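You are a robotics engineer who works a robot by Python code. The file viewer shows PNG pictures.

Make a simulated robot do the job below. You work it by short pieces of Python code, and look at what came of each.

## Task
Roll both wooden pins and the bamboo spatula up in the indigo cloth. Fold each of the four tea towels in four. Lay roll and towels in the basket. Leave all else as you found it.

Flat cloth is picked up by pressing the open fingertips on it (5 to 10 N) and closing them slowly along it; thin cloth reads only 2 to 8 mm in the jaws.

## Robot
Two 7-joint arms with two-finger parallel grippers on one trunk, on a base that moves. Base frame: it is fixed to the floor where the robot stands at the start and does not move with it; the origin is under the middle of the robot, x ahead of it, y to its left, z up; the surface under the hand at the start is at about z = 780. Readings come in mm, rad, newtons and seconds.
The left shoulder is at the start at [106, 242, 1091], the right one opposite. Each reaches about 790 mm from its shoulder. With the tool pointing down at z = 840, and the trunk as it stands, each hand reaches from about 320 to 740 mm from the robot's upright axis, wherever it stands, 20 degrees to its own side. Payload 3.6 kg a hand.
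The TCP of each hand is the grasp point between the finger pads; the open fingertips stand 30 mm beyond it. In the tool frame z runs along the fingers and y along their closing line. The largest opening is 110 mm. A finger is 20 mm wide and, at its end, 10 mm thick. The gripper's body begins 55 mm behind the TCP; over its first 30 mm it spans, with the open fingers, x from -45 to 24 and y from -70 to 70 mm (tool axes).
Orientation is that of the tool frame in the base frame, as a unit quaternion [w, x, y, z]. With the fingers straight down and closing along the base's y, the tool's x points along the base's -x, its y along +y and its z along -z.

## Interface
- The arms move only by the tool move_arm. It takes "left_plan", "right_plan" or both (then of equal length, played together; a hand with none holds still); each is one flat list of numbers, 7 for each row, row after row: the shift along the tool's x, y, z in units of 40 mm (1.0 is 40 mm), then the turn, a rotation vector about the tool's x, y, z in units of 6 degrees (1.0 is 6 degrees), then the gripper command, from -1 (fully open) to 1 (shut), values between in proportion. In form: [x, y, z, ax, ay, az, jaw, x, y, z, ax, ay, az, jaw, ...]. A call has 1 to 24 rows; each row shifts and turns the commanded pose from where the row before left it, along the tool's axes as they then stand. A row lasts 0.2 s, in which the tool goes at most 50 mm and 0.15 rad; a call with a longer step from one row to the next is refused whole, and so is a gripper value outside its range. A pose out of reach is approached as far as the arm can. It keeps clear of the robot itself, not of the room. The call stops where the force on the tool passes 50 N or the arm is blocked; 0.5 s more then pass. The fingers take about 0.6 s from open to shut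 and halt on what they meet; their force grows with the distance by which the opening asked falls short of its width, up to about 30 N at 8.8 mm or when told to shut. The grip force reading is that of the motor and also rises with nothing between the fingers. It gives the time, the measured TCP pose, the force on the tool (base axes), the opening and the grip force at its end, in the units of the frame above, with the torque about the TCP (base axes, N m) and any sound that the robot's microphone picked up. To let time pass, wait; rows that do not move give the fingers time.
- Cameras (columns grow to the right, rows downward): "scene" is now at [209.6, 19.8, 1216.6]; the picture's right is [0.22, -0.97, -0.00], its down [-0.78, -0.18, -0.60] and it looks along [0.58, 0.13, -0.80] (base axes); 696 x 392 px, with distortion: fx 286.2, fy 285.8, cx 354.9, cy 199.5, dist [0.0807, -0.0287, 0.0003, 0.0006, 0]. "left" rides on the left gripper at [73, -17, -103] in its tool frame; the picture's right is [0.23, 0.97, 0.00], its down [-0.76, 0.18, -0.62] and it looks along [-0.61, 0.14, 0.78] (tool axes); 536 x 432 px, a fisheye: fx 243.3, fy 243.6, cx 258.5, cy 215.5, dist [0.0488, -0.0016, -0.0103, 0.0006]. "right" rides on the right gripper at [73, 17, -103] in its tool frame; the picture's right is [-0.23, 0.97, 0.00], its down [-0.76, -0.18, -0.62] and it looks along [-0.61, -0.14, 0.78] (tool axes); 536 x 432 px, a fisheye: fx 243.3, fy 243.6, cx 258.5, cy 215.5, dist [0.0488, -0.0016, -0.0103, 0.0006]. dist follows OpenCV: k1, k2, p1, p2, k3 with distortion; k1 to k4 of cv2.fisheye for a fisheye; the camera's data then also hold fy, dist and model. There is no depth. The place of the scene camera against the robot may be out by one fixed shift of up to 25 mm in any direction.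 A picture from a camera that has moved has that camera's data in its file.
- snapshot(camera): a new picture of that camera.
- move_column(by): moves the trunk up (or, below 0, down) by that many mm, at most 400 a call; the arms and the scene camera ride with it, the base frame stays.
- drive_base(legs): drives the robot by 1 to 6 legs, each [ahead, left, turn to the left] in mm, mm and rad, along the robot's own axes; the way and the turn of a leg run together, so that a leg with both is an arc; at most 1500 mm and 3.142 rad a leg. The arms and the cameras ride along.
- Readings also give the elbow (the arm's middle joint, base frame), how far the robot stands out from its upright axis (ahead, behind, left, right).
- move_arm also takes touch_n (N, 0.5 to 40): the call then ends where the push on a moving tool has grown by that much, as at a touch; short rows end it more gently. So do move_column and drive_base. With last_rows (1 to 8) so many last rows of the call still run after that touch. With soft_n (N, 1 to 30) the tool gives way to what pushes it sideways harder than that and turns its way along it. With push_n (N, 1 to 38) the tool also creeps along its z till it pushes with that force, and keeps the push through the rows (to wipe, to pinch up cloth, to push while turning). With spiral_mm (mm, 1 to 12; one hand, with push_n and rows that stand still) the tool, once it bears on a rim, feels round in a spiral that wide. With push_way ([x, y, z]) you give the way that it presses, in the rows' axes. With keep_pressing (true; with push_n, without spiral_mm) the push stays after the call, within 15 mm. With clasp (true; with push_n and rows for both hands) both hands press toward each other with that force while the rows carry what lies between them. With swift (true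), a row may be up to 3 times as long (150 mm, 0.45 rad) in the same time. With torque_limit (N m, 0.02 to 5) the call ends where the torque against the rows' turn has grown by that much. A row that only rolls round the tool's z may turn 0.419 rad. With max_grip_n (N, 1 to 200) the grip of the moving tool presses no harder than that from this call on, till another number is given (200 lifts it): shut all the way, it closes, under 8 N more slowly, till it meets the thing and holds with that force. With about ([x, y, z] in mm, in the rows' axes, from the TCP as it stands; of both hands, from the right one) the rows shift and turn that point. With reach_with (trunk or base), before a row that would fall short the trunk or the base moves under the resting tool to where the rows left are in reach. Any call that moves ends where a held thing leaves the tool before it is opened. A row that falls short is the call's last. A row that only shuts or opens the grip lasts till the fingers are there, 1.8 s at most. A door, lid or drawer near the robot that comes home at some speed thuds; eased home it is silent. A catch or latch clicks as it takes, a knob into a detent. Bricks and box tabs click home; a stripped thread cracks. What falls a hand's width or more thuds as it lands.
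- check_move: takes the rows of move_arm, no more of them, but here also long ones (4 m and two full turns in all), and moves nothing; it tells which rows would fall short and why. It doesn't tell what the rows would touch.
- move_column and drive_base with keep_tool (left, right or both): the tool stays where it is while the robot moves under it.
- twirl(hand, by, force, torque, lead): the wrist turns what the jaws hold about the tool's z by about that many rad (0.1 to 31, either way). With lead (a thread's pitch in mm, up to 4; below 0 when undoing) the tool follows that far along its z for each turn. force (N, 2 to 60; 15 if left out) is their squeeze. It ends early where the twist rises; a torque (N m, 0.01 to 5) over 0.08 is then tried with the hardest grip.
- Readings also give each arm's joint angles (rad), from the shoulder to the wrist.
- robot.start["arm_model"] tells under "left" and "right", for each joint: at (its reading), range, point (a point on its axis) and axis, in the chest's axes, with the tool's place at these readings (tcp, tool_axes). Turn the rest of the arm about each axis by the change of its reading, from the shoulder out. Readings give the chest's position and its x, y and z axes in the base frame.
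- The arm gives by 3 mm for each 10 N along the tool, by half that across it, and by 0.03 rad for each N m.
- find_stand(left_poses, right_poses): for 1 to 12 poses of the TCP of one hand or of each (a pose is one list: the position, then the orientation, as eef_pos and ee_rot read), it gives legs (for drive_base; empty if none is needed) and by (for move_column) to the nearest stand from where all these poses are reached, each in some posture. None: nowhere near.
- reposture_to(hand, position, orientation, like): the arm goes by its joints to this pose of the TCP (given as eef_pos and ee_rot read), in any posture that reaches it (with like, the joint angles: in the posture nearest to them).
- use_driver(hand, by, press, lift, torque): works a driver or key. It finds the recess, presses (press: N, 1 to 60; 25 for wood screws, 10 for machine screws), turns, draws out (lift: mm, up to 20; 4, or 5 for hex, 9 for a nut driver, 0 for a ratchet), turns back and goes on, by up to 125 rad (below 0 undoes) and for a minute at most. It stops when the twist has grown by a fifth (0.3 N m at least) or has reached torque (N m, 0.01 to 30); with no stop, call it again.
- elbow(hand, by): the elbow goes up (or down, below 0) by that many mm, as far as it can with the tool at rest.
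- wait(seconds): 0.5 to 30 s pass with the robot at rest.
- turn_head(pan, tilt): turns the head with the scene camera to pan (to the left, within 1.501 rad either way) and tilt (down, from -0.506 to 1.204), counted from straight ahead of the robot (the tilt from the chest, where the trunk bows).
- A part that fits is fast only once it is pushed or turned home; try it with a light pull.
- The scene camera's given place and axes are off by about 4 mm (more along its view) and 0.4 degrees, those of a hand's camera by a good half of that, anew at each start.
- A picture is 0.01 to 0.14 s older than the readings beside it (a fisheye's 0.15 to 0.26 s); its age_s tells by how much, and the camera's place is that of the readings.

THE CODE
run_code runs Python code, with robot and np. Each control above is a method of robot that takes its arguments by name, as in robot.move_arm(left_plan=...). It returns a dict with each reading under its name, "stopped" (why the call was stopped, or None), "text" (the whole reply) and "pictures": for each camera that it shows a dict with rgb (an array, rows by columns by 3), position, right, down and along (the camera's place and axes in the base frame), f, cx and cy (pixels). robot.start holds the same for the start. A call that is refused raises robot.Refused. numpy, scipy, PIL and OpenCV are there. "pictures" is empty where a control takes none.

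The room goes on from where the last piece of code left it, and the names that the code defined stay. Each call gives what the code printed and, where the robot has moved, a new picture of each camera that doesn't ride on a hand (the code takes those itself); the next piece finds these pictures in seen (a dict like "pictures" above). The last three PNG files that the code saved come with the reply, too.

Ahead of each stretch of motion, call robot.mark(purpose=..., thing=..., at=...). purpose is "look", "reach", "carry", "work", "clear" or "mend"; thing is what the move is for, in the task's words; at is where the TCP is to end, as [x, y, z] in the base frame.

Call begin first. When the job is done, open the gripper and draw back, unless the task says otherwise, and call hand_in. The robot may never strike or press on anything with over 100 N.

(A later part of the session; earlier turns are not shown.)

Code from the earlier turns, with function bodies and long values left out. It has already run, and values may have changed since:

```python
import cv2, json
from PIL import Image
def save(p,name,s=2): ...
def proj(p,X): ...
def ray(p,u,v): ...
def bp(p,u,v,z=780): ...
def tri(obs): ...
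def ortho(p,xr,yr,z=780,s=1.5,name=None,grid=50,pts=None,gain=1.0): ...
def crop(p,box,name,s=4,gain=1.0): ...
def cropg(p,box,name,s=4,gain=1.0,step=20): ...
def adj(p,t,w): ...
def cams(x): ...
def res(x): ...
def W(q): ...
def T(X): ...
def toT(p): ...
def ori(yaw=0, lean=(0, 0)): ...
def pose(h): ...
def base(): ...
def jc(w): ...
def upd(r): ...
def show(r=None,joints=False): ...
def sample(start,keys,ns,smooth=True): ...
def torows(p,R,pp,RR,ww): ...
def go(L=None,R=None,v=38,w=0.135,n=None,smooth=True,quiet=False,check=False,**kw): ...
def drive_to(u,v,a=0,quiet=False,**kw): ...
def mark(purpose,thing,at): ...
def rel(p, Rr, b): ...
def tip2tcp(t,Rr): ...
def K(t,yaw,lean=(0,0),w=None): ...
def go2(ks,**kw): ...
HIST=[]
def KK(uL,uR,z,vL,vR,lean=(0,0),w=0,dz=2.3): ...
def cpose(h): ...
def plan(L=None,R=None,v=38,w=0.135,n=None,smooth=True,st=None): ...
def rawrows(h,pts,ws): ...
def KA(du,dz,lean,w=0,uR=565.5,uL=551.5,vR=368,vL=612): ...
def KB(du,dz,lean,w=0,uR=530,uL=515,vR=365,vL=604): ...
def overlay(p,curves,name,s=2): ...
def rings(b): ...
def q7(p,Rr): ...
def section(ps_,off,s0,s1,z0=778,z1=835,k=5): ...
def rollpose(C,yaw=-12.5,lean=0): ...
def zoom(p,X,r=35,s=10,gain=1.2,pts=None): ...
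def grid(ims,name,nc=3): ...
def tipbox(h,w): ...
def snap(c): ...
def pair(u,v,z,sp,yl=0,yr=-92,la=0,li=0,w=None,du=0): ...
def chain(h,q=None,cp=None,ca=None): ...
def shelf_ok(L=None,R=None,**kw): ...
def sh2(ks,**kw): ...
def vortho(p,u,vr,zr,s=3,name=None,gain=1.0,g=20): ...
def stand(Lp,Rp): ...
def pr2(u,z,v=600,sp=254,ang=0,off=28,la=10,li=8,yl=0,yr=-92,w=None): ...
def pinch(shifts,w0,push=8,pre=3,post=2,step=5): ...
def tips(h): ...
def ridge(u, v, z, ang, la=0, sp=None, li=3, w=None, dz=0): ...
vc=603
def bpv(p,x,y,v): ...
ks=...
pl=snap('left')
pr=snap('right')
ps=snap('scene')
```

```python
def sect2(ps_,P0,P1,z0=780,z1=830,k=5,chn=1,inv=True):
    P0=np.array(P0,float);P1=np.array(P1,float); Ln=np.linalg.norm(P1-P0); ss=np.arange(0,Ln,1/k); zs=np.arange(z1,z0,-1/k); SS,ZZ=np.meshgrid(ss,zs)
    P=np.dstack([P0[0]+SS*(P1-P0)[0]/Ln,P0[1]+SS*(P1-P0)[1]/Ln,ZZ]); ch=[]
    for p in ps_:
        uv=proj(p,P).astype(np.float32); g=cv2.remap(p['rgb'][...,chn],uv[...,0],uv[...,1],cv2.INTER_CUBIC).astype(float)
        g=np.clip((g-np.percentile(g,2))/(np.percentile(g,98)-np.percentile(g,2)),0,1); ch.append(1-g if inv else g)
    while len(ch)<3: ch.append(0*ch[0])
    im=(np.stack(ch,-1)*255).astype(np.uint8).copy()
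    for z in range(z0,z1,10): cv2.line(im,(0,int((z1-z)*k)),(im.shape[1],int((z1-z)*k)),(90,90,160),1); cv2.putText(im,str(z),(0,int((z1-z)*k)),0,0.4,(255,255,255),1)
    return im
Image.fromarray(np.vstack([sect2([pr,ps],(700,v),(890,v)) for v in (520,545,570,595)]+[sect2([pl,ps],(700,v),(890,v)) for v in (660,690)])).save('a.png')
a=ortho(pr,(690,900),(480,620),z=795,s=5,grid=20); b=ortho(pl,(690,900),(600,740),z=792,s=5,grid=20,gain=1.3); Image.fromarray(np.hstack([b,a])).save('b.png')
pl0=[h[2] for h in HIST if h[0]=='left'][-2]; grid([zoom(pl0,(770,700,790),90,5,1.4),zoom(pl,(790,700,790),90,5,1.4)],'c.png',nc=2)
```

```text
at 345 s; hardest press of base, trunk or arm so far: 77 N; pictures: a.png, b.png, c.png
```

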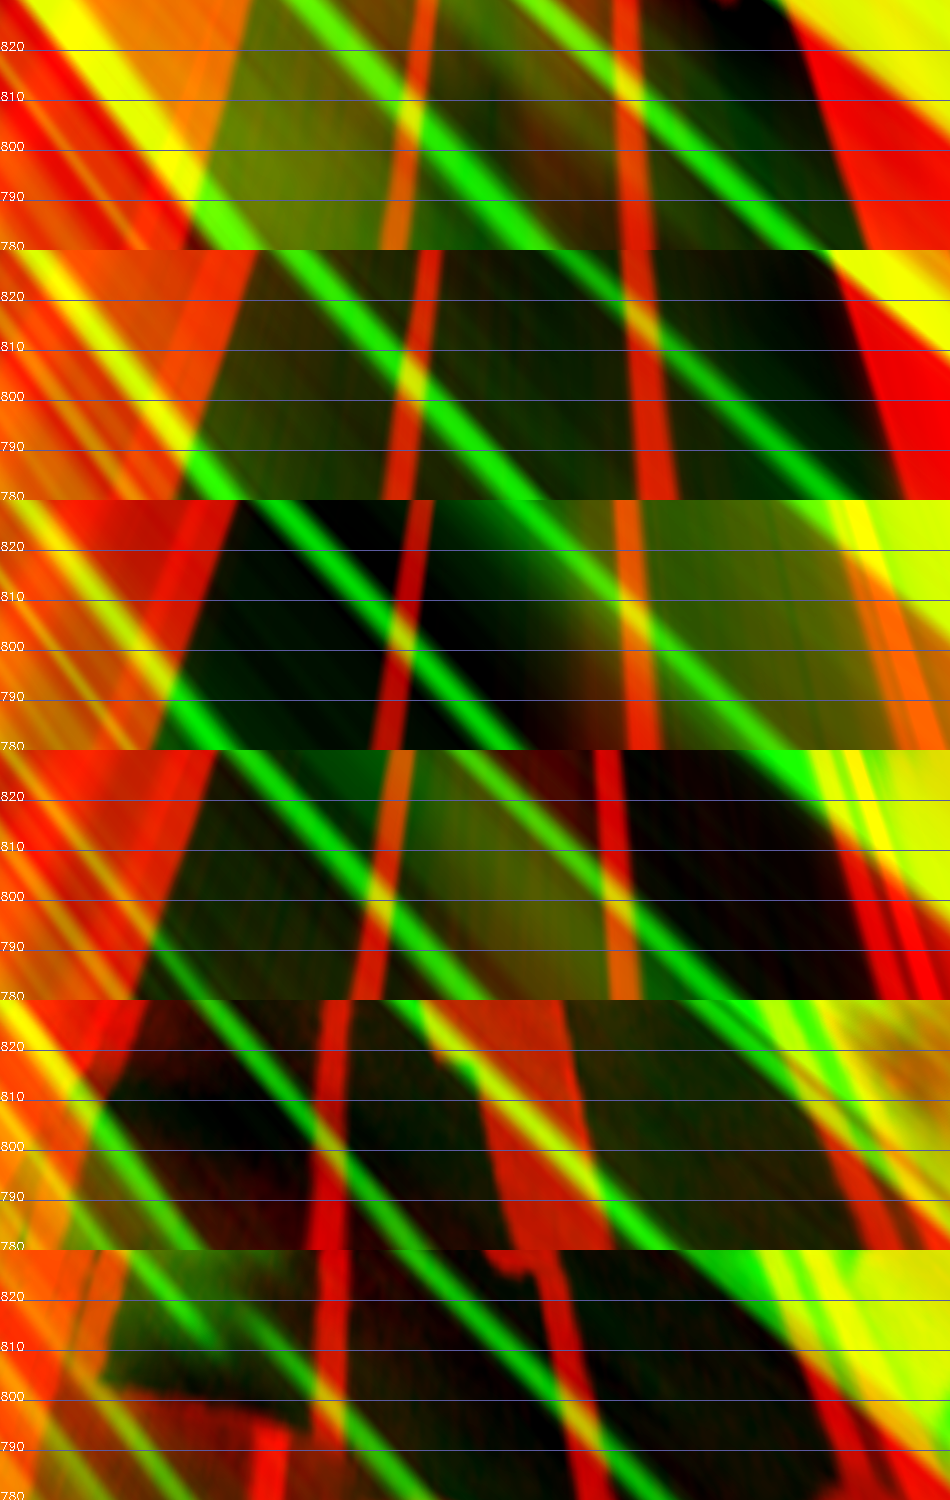

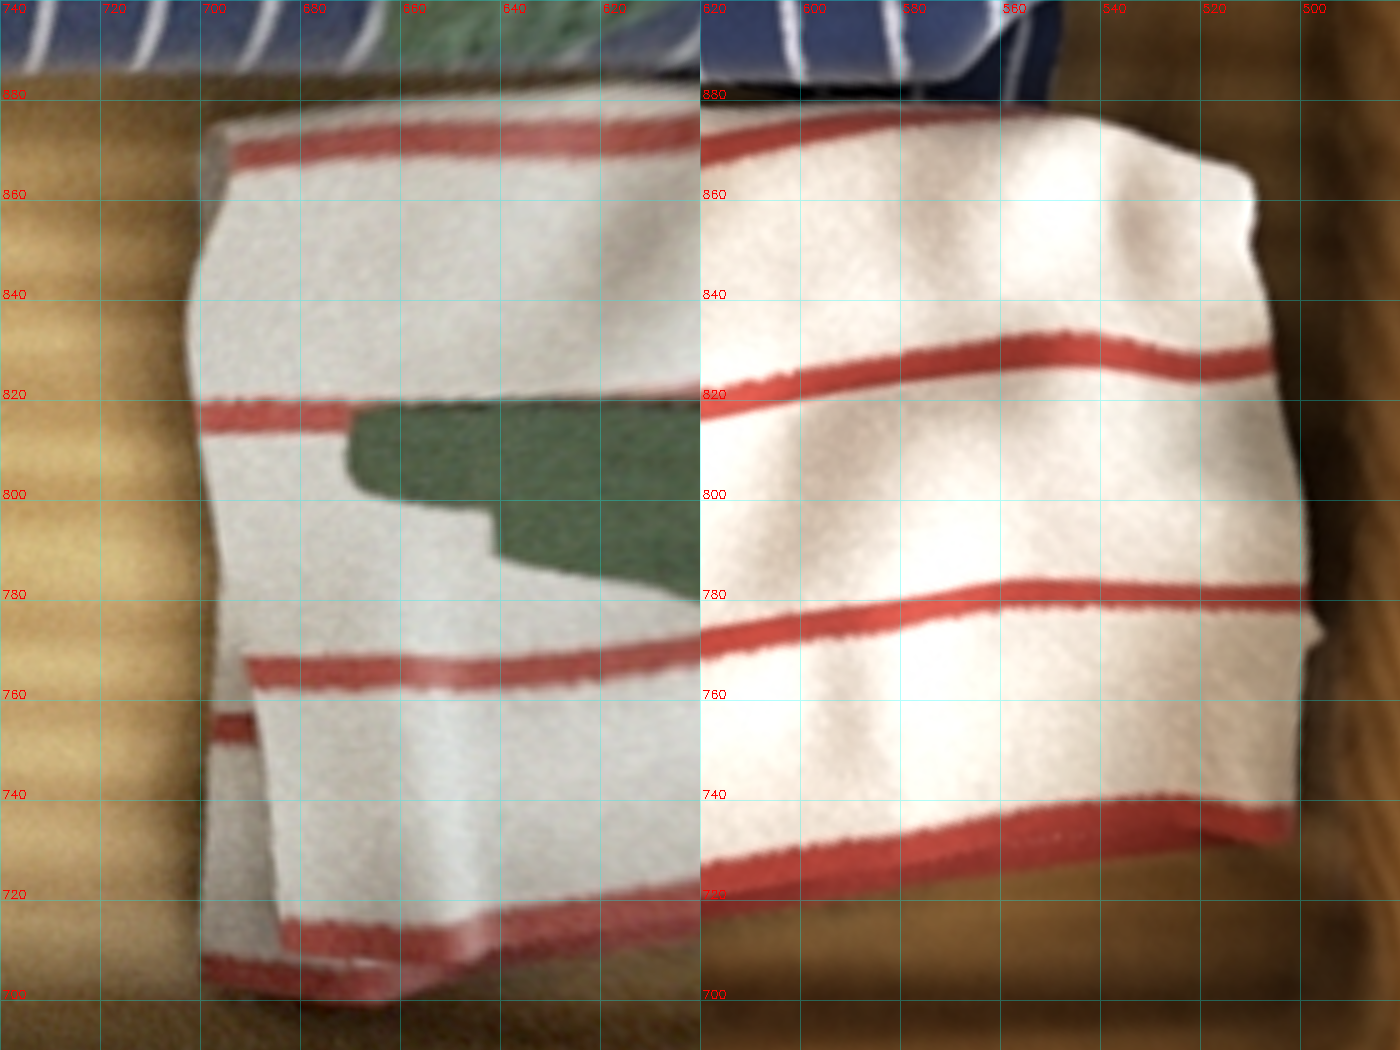

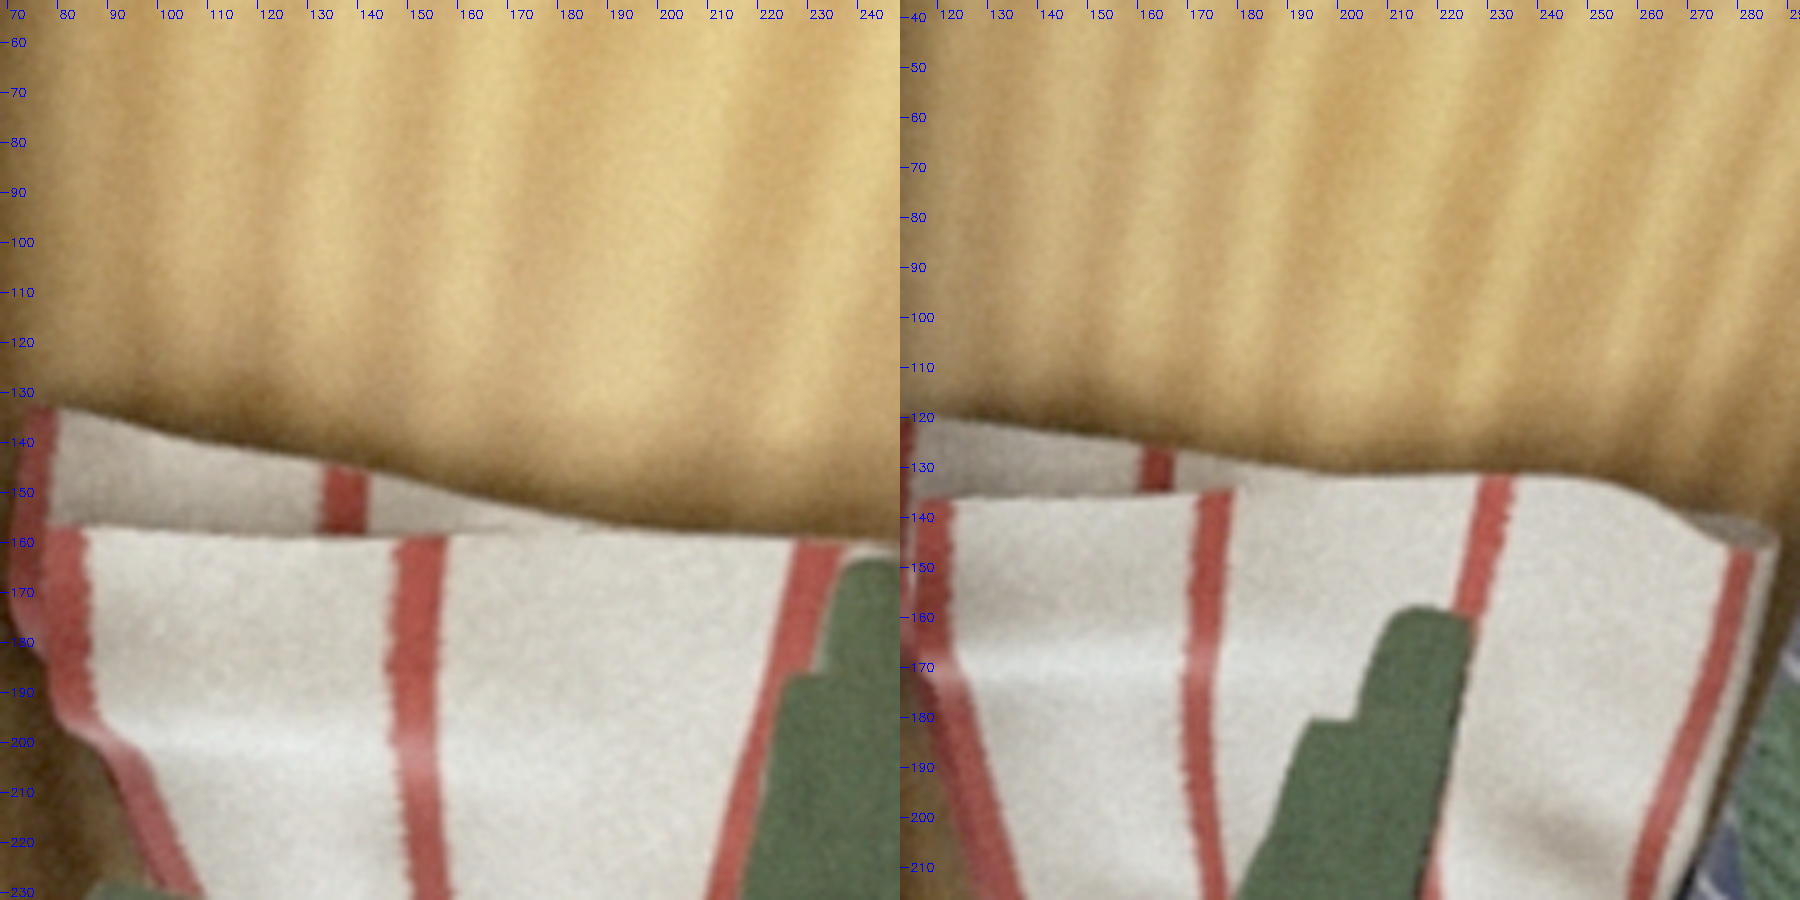

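```python
Rs=[h[2] for h in HIST if h[0]=='right']; Sc=[h[2] for h in HIST if h[0]=='scene']
X=(775,500,795)
grid([zoom(Rs[-1],X,60,7,1.8),zoom(Rs[-2],X,60,7,1.8),zoom(Sc[-1],X,30,14,1.8),zoom(Rs[-3],(880,515,860),84,5,1.4)],'a.png',nc=2)
print(tri([(Rs[-1],190,162),(Rs[-2],173.5,214)]),tri([(Rs[-1],190,162),(Sc[-1],405,165.5)]))
save(Rs[-3],'r.png')
```

```text
(array([774. , 495.2, 794.1]), [0.978212917013978, 0.9782129170140929]) (array([774.9, 496.9, 801.9]), [1.625381100625166, 1.6253811006251548])
at 345 s; hardest press of base, trunk or arm so far: 77 N; pictures: a.png, r.png
```

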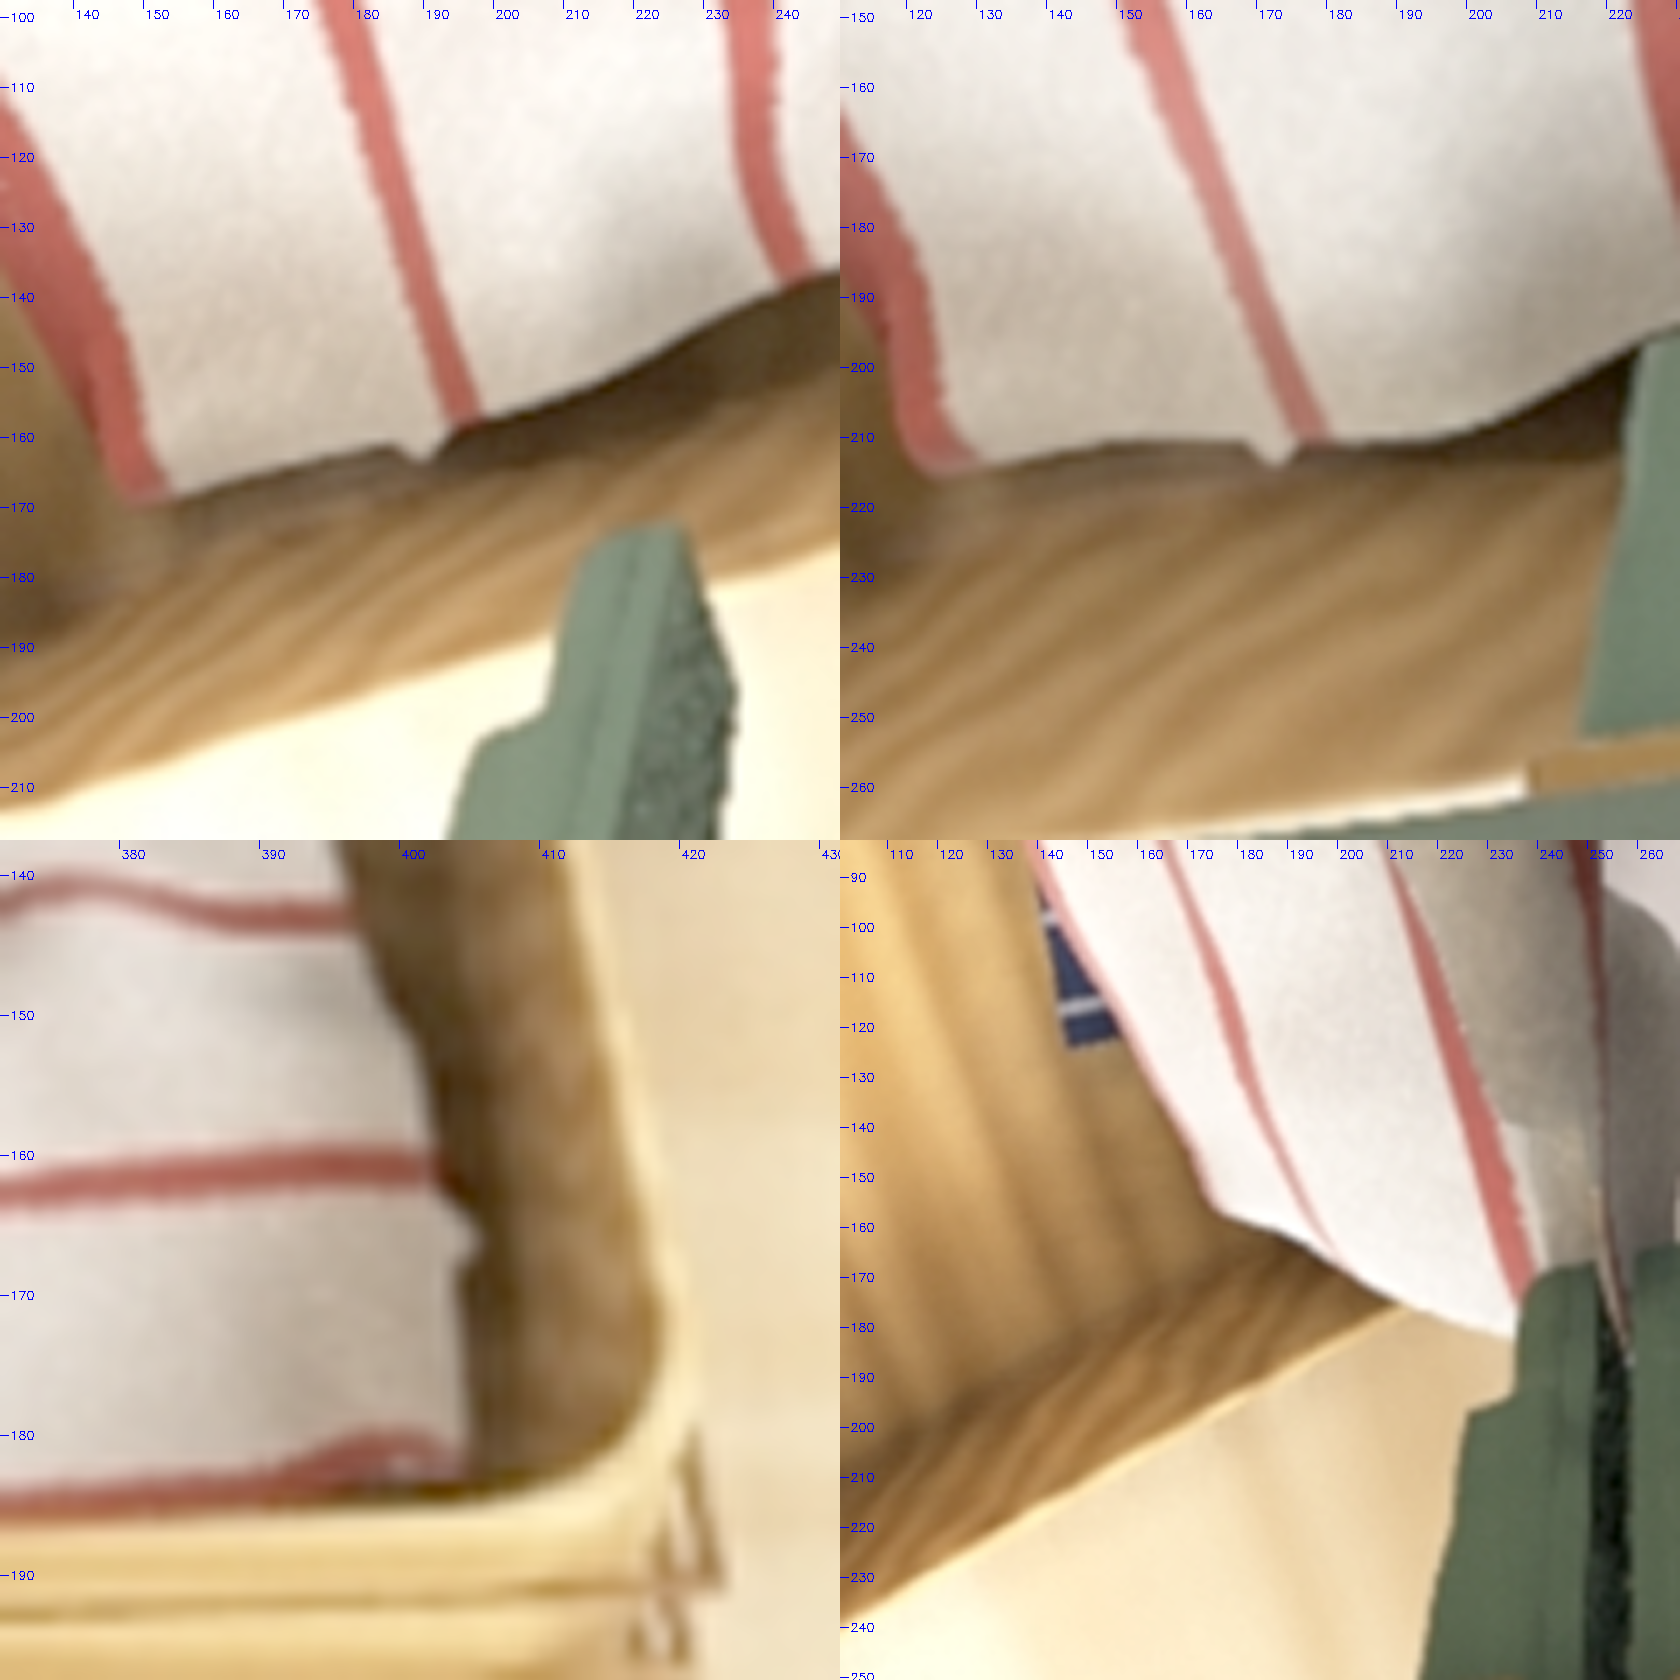

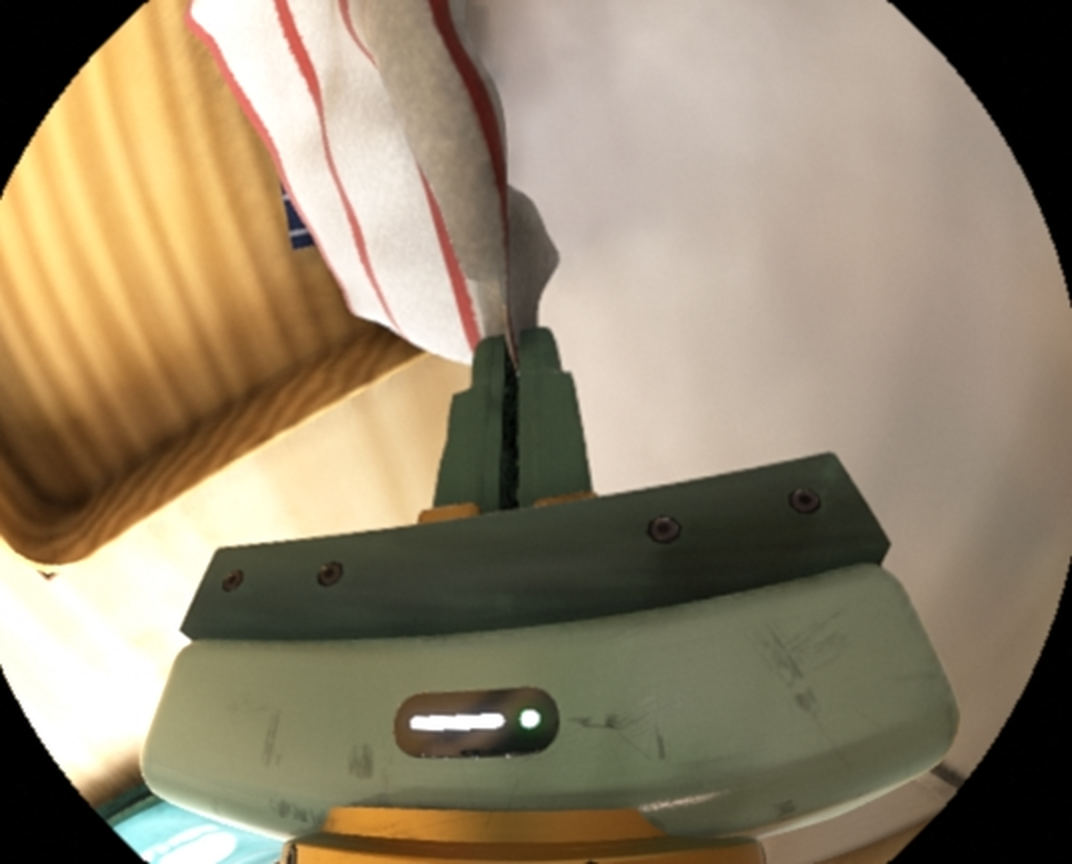

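```python
mark('reach','grey tea towel',(810,400,895))
R=[K((812,385,868),-10,lean=(12,0),w=36)]; L=[K((805,690,872),-30,lean=(12,0),w=36)]
print(shelf_ok(L,R)); r=go(L=L,R=R,w=0.145)
pr=snap('right'); pl=snap('left'); save(pr,'r.png')
grid([zoom(pr,(790,500,795),70,6,1.6),zoom(pl,(790,700,795),70,6,1.4)],'a.png',nc=2)
```

```text
65
  | left joints allow a turn about the tool's z of: [4.189, -1.92]
  | right joints allow a turn about the tool's z of: [5.934, -0.349]
  | hardest press of base, trunk or arm so far: 77 N
  | stops so far: 2, the hardest at 63 N
left p [798.5 689.3 901.8] z [0.21, 0.0, -0.98] yaw -30 F [-0.3  0.2 -0.1] w 36.2 g 0.2 
right p [806.  384.  897.5] z [0.21, 0.01, -0.98] yaw -10 F [3.  1.4 0.8] w 35.6 g 0.0 
t 347.8 base 168 598 0.003
at 348 s; hardest press of base, trunk or arm so far: 77 N; pictures: scene, r.png, a.png
```

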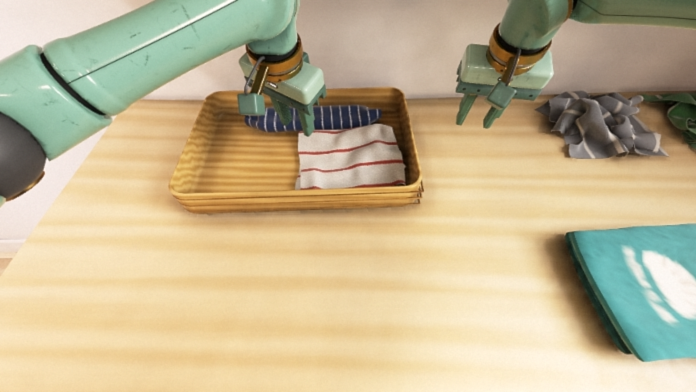

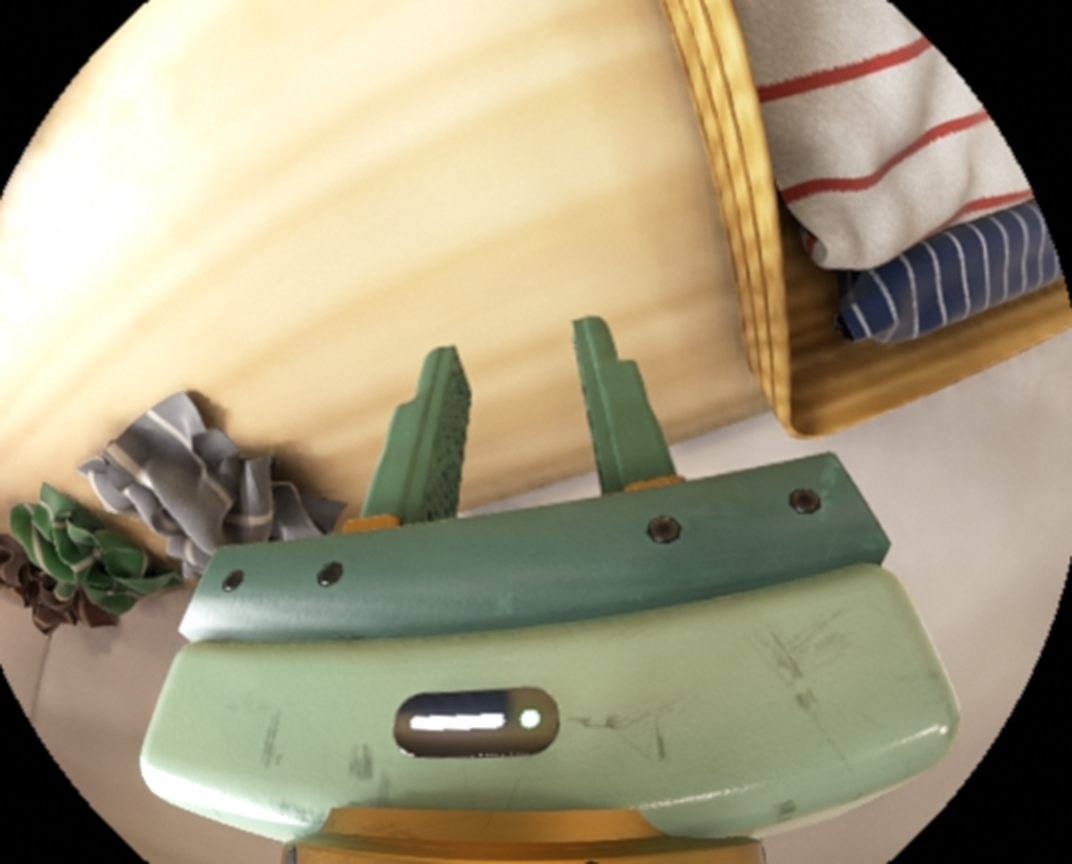

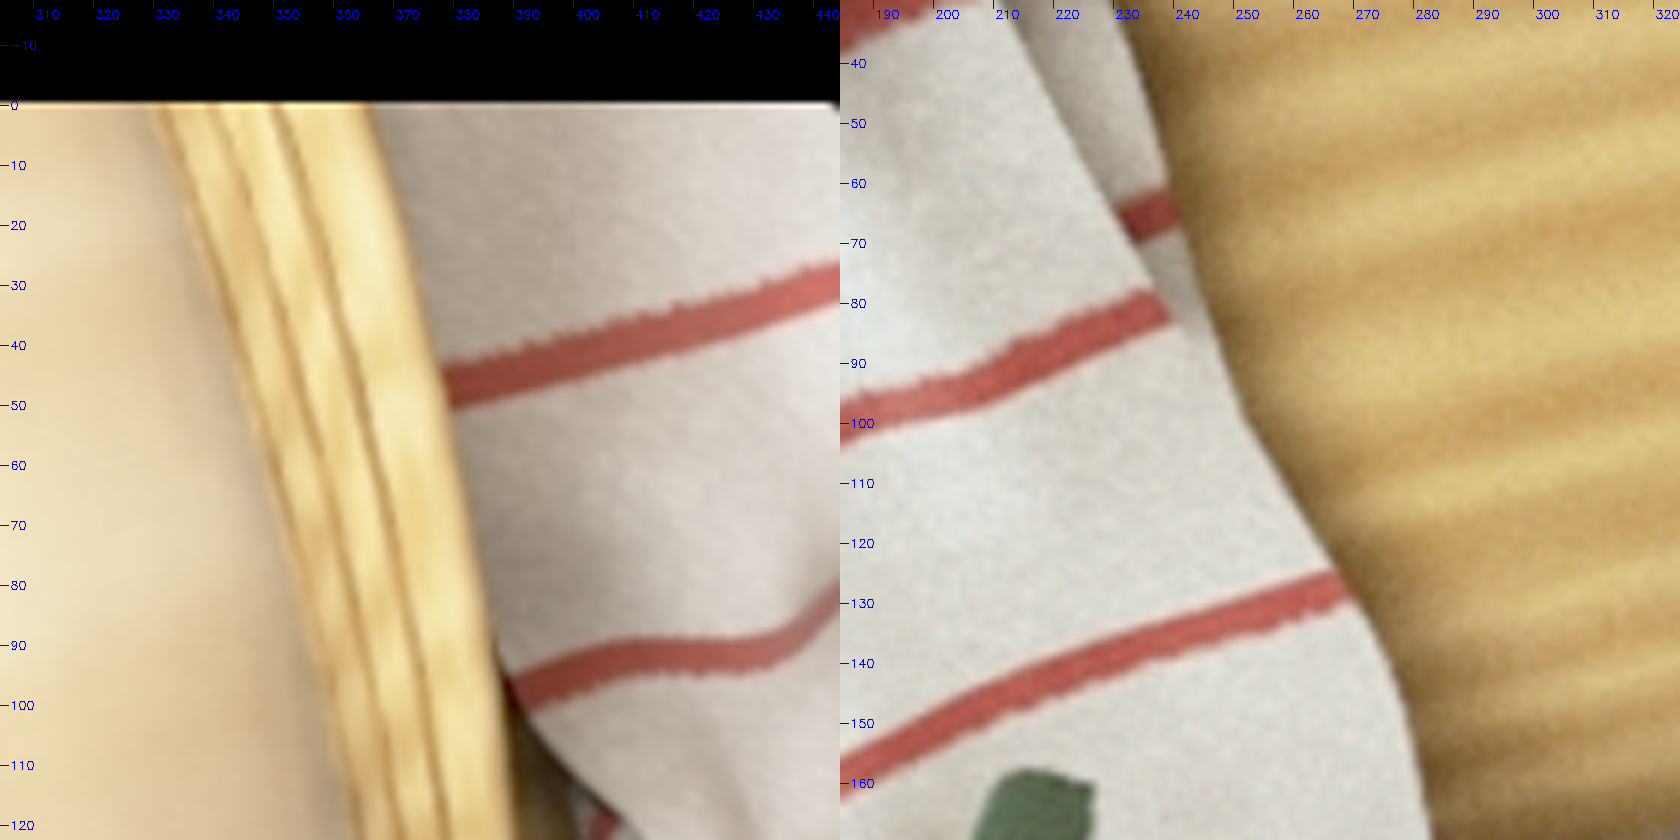

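```python
mark('reach','grey tea towel',(805,80,895))
r=drive_to(168,105,0)
pr=snap('right'); pl=snap('left'); ps=snap('scene'); save(pr,'r.png'); save(pl,'l.png')
ortho(ps,(760,1030),(-60,220),z=795,s=5,grid=20,name='a.png',gain=1.3)
```

```text
| hardest press of base, trunk or arm so far: 77 N
  | stops so far: 2, the hardest at 63 N
left p [797.3 184.9 901.8] z [0.21, 0.0, -0.98] yaw -30 F [-0.5  0.3  0. ] w 36.2 g 0.0 
right p [ 802.3 -119.3  897.3] z [0.2, 0.01, -0.98] yaw -10 F [2.8 1.3 1.1] w 35.6 g 0.1 
t 351.0 base 170 99 -0.010
at 351 s; hardest press of base, trunk or arm so far: 77 N; pictures: scene, r.png, l.png, a.png
```

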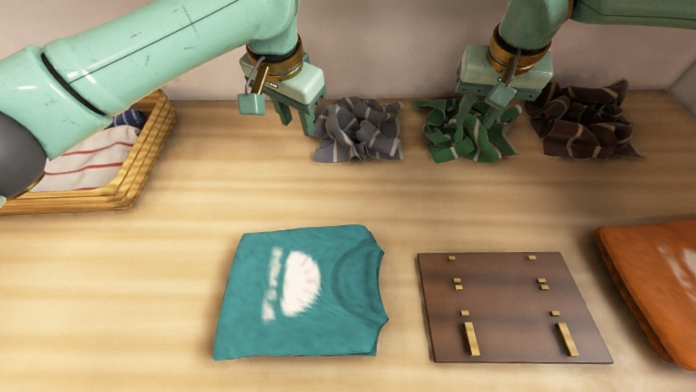

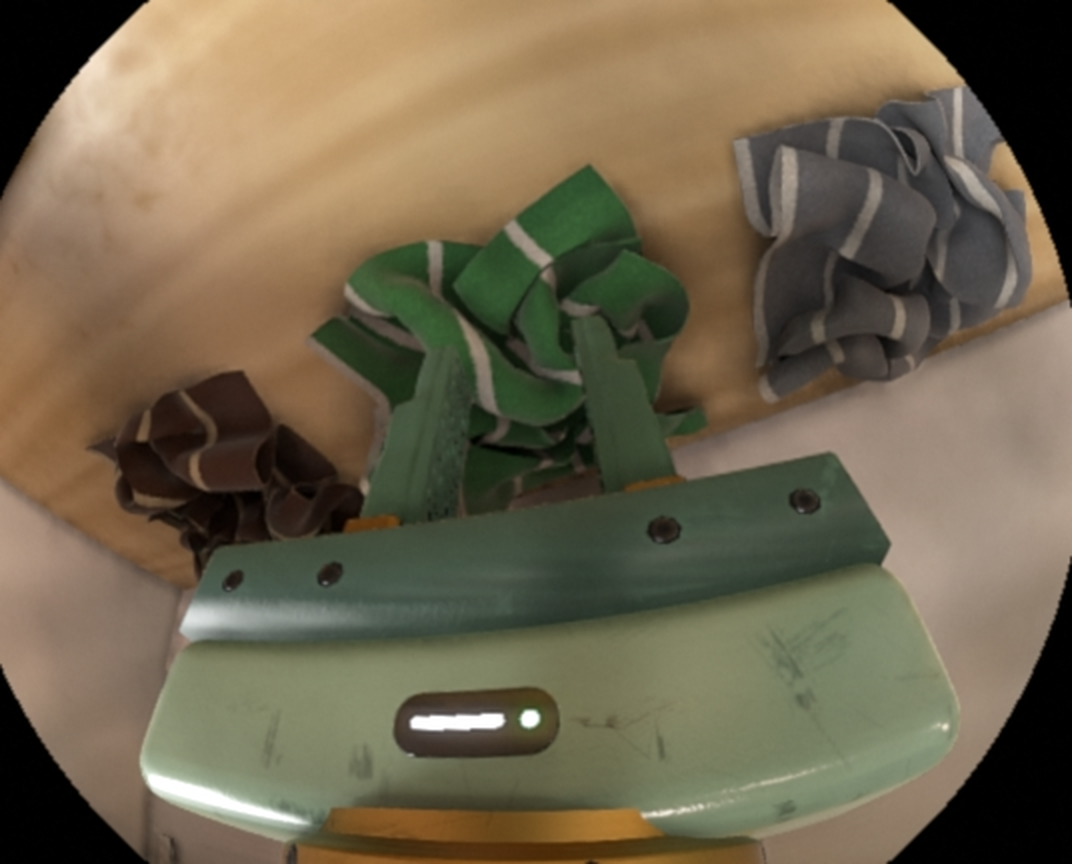

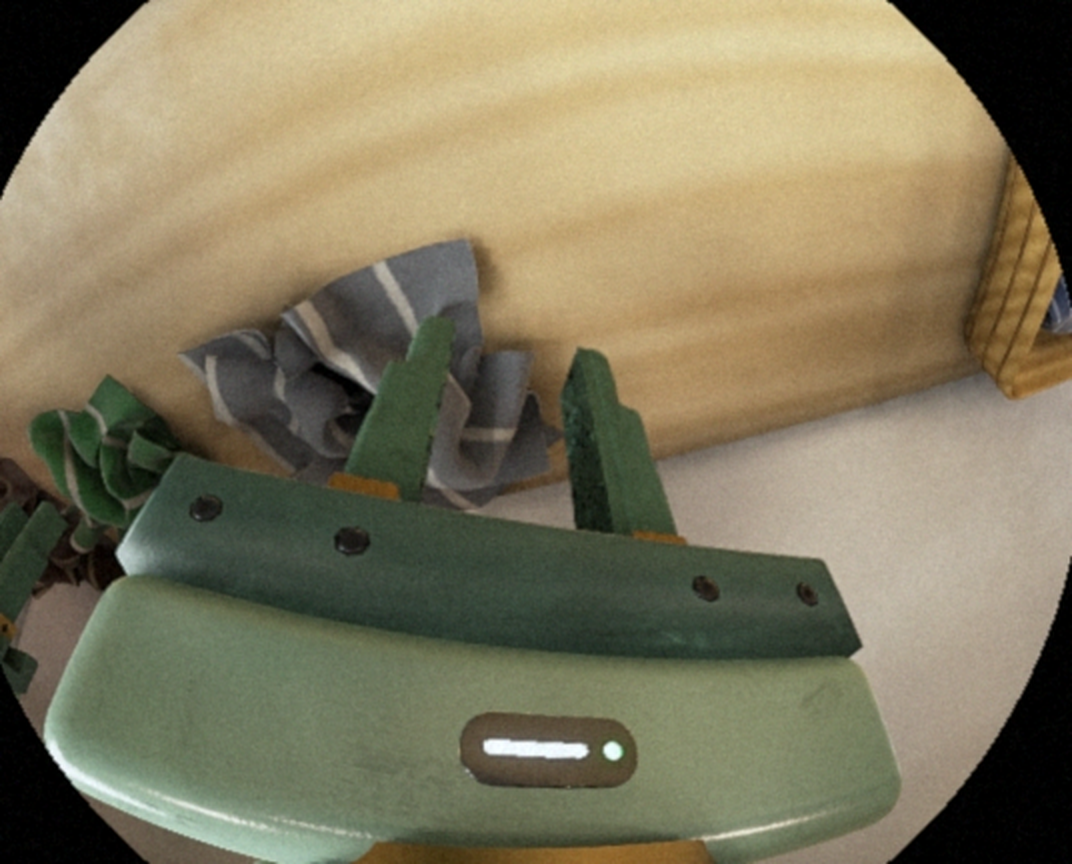

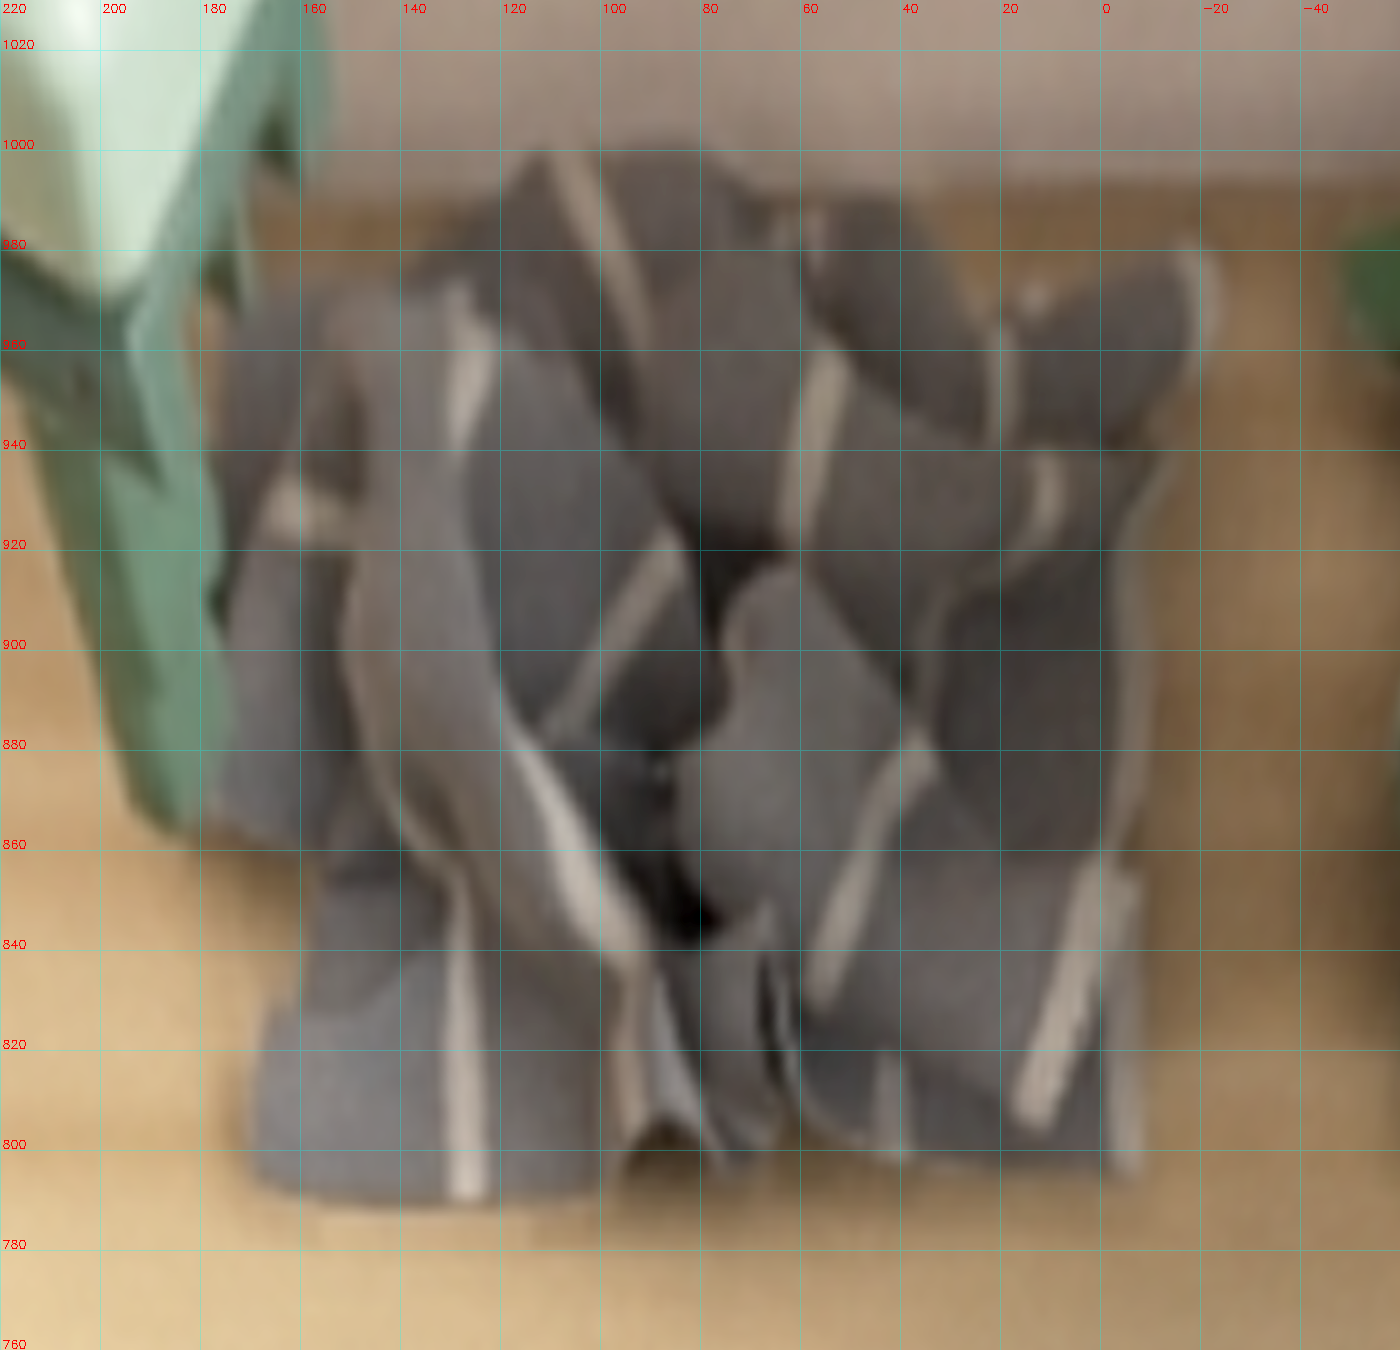

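```python
Rs=[h[2] for h in HIST if h[0]=='right']; Sc=[h[2] for h in HIST if h[0]=='scene']
GR=pr; GL=pl; GS=ps
X=(812,0,795); Y=(805,162,790)
grid([zoom(pr,X,50,6,1.6),zoom(ps,X,25,12,1.6),zoom(pl,X,30,10,1.6),zoom(pl,Y,50,6,1.6),zoom(ps,Y,25,12,1.6),zoom(Rs[-2],Y,30,10,1.6)],'a.png')
```

```text
at 351 s; hardest press of base, trunk or arm so far: 77 N; pictures: a.png
```

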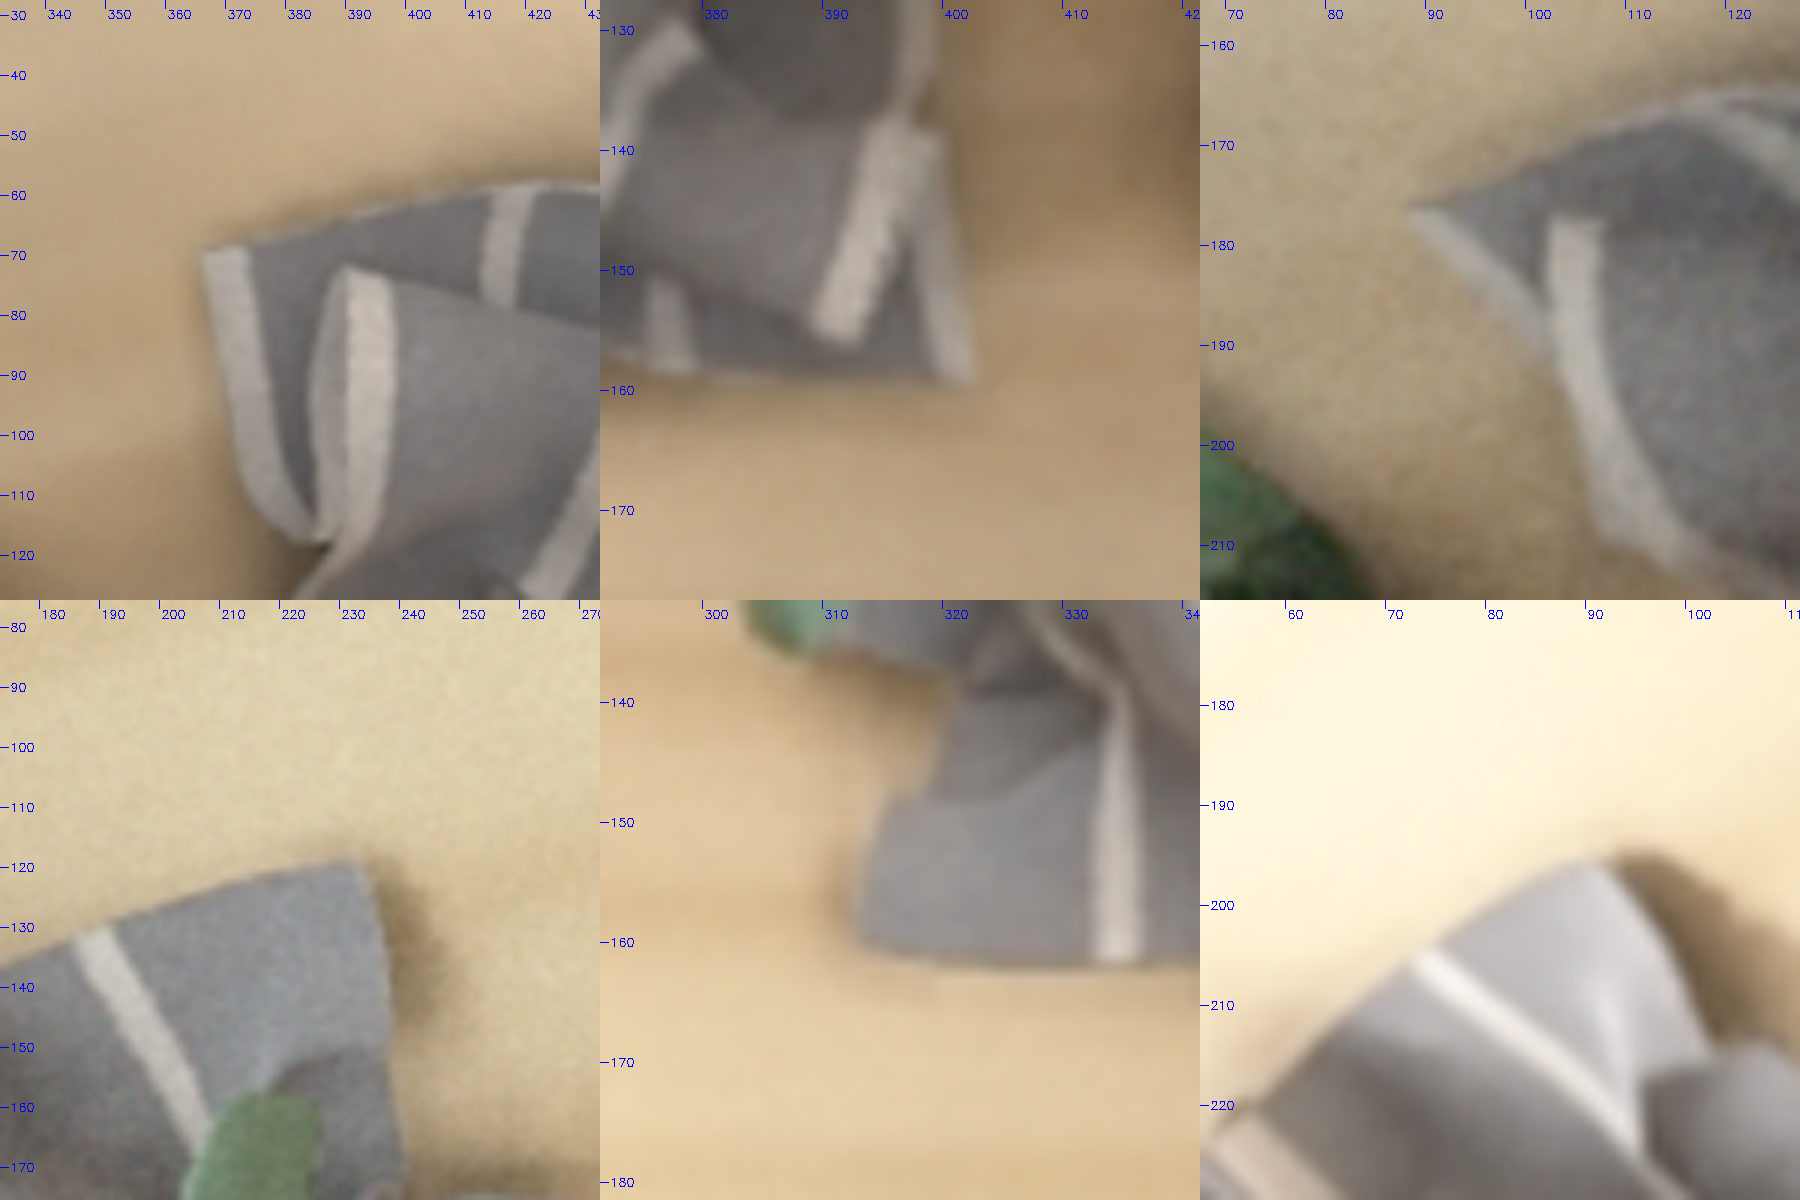

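```python
print('R corner',tri([(pr,366,70),(ps,403,159.5),(pl,88,176)]),tri([(pr,366,70),(ps,403,159.5)]),bp(pr,366,70,781))
print('loop tip',tri([(pr,390,72),(ps,392.5,156.3),(pl,102.3,177.2)]))
print('loop stripe2',tri([(pr,438,84),(ps,369.5,148)]))
print('far bend',tri([(pr,381,118),(ps,399.8,138.5),(pl,107.5,209)]))
print('near edge stripe',tri([(pr,418,58.5),(ps,377.3,158.7)]))
print('L corner',tri([(pl,233.5,119),(ps,313,160),(Rs[-2],91.5,195.5)]),tri([(pl,233.5,119),(ps,313,160)]))
print('L crest',tri([(pl,238.5,150),(ps,315.7,148)]),'L stripe',tri([(pl,189,130.5),(ps,334.5,162)]),[bp(pl,233.5,119,z) for z in (783,790)])
a=ortho(pr,(770,880),(-40,90),z=782,s=6,grid=10,gain=1.6); b=ortho(pl,(770,880),(80,210),z=785,s=6,grid=10,gain=1.6); Image.fromarray(np.hstack([b,a])).save('b.png')
```

```text
R corner (array([801. , -11.1, 787.5]), [2.3076508551759316, 1.076871913871557, 2.960439326589905]) (array([804.1, -10.8, 785.5]), [0.20160817004877915, 0.2016081700487406]) [806.3  -8.8 781. ]
loop tip (array([807.8,   9.7, 790.9]), [1.9738808898345852, 0.8334414750782746, 1.9820662571244863])
loop stripe2 (array([829.3,  57. , 796.2]), [2.211527720363265, 2.2115277203633292])
far bend (array([843.7,  -8.6, 803.5]), [2.2318654203854473, 3.03168611341216, 2.6944189693764877])
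near edge stripe (array([804.5,  41.4, 788.5]), [0.5908310723299587, 0.5908310723301042])
L corner (array([807.2, 171. , 781.9]), [2.298924362336599, 0.806751024131581, 2.214698800771734]) (array([802.9, 171. , 786.3]), [0.06010380361249048, 0.06010380361246006])
L crest (array([830.4, 166. , 794. ]), [1.1412100432168693, 1.141210043217061]) L stripe (array([799.2, 127.5, 784.4]), [0.14431222234667226, 0.14431222234651012]) [array([804.4, 170.4, 783. ]), array([801. , 171.8, 790. ])]
at 351 s; hardest press of base, trunk or arm so far: 77 N; pictures: b.png
```

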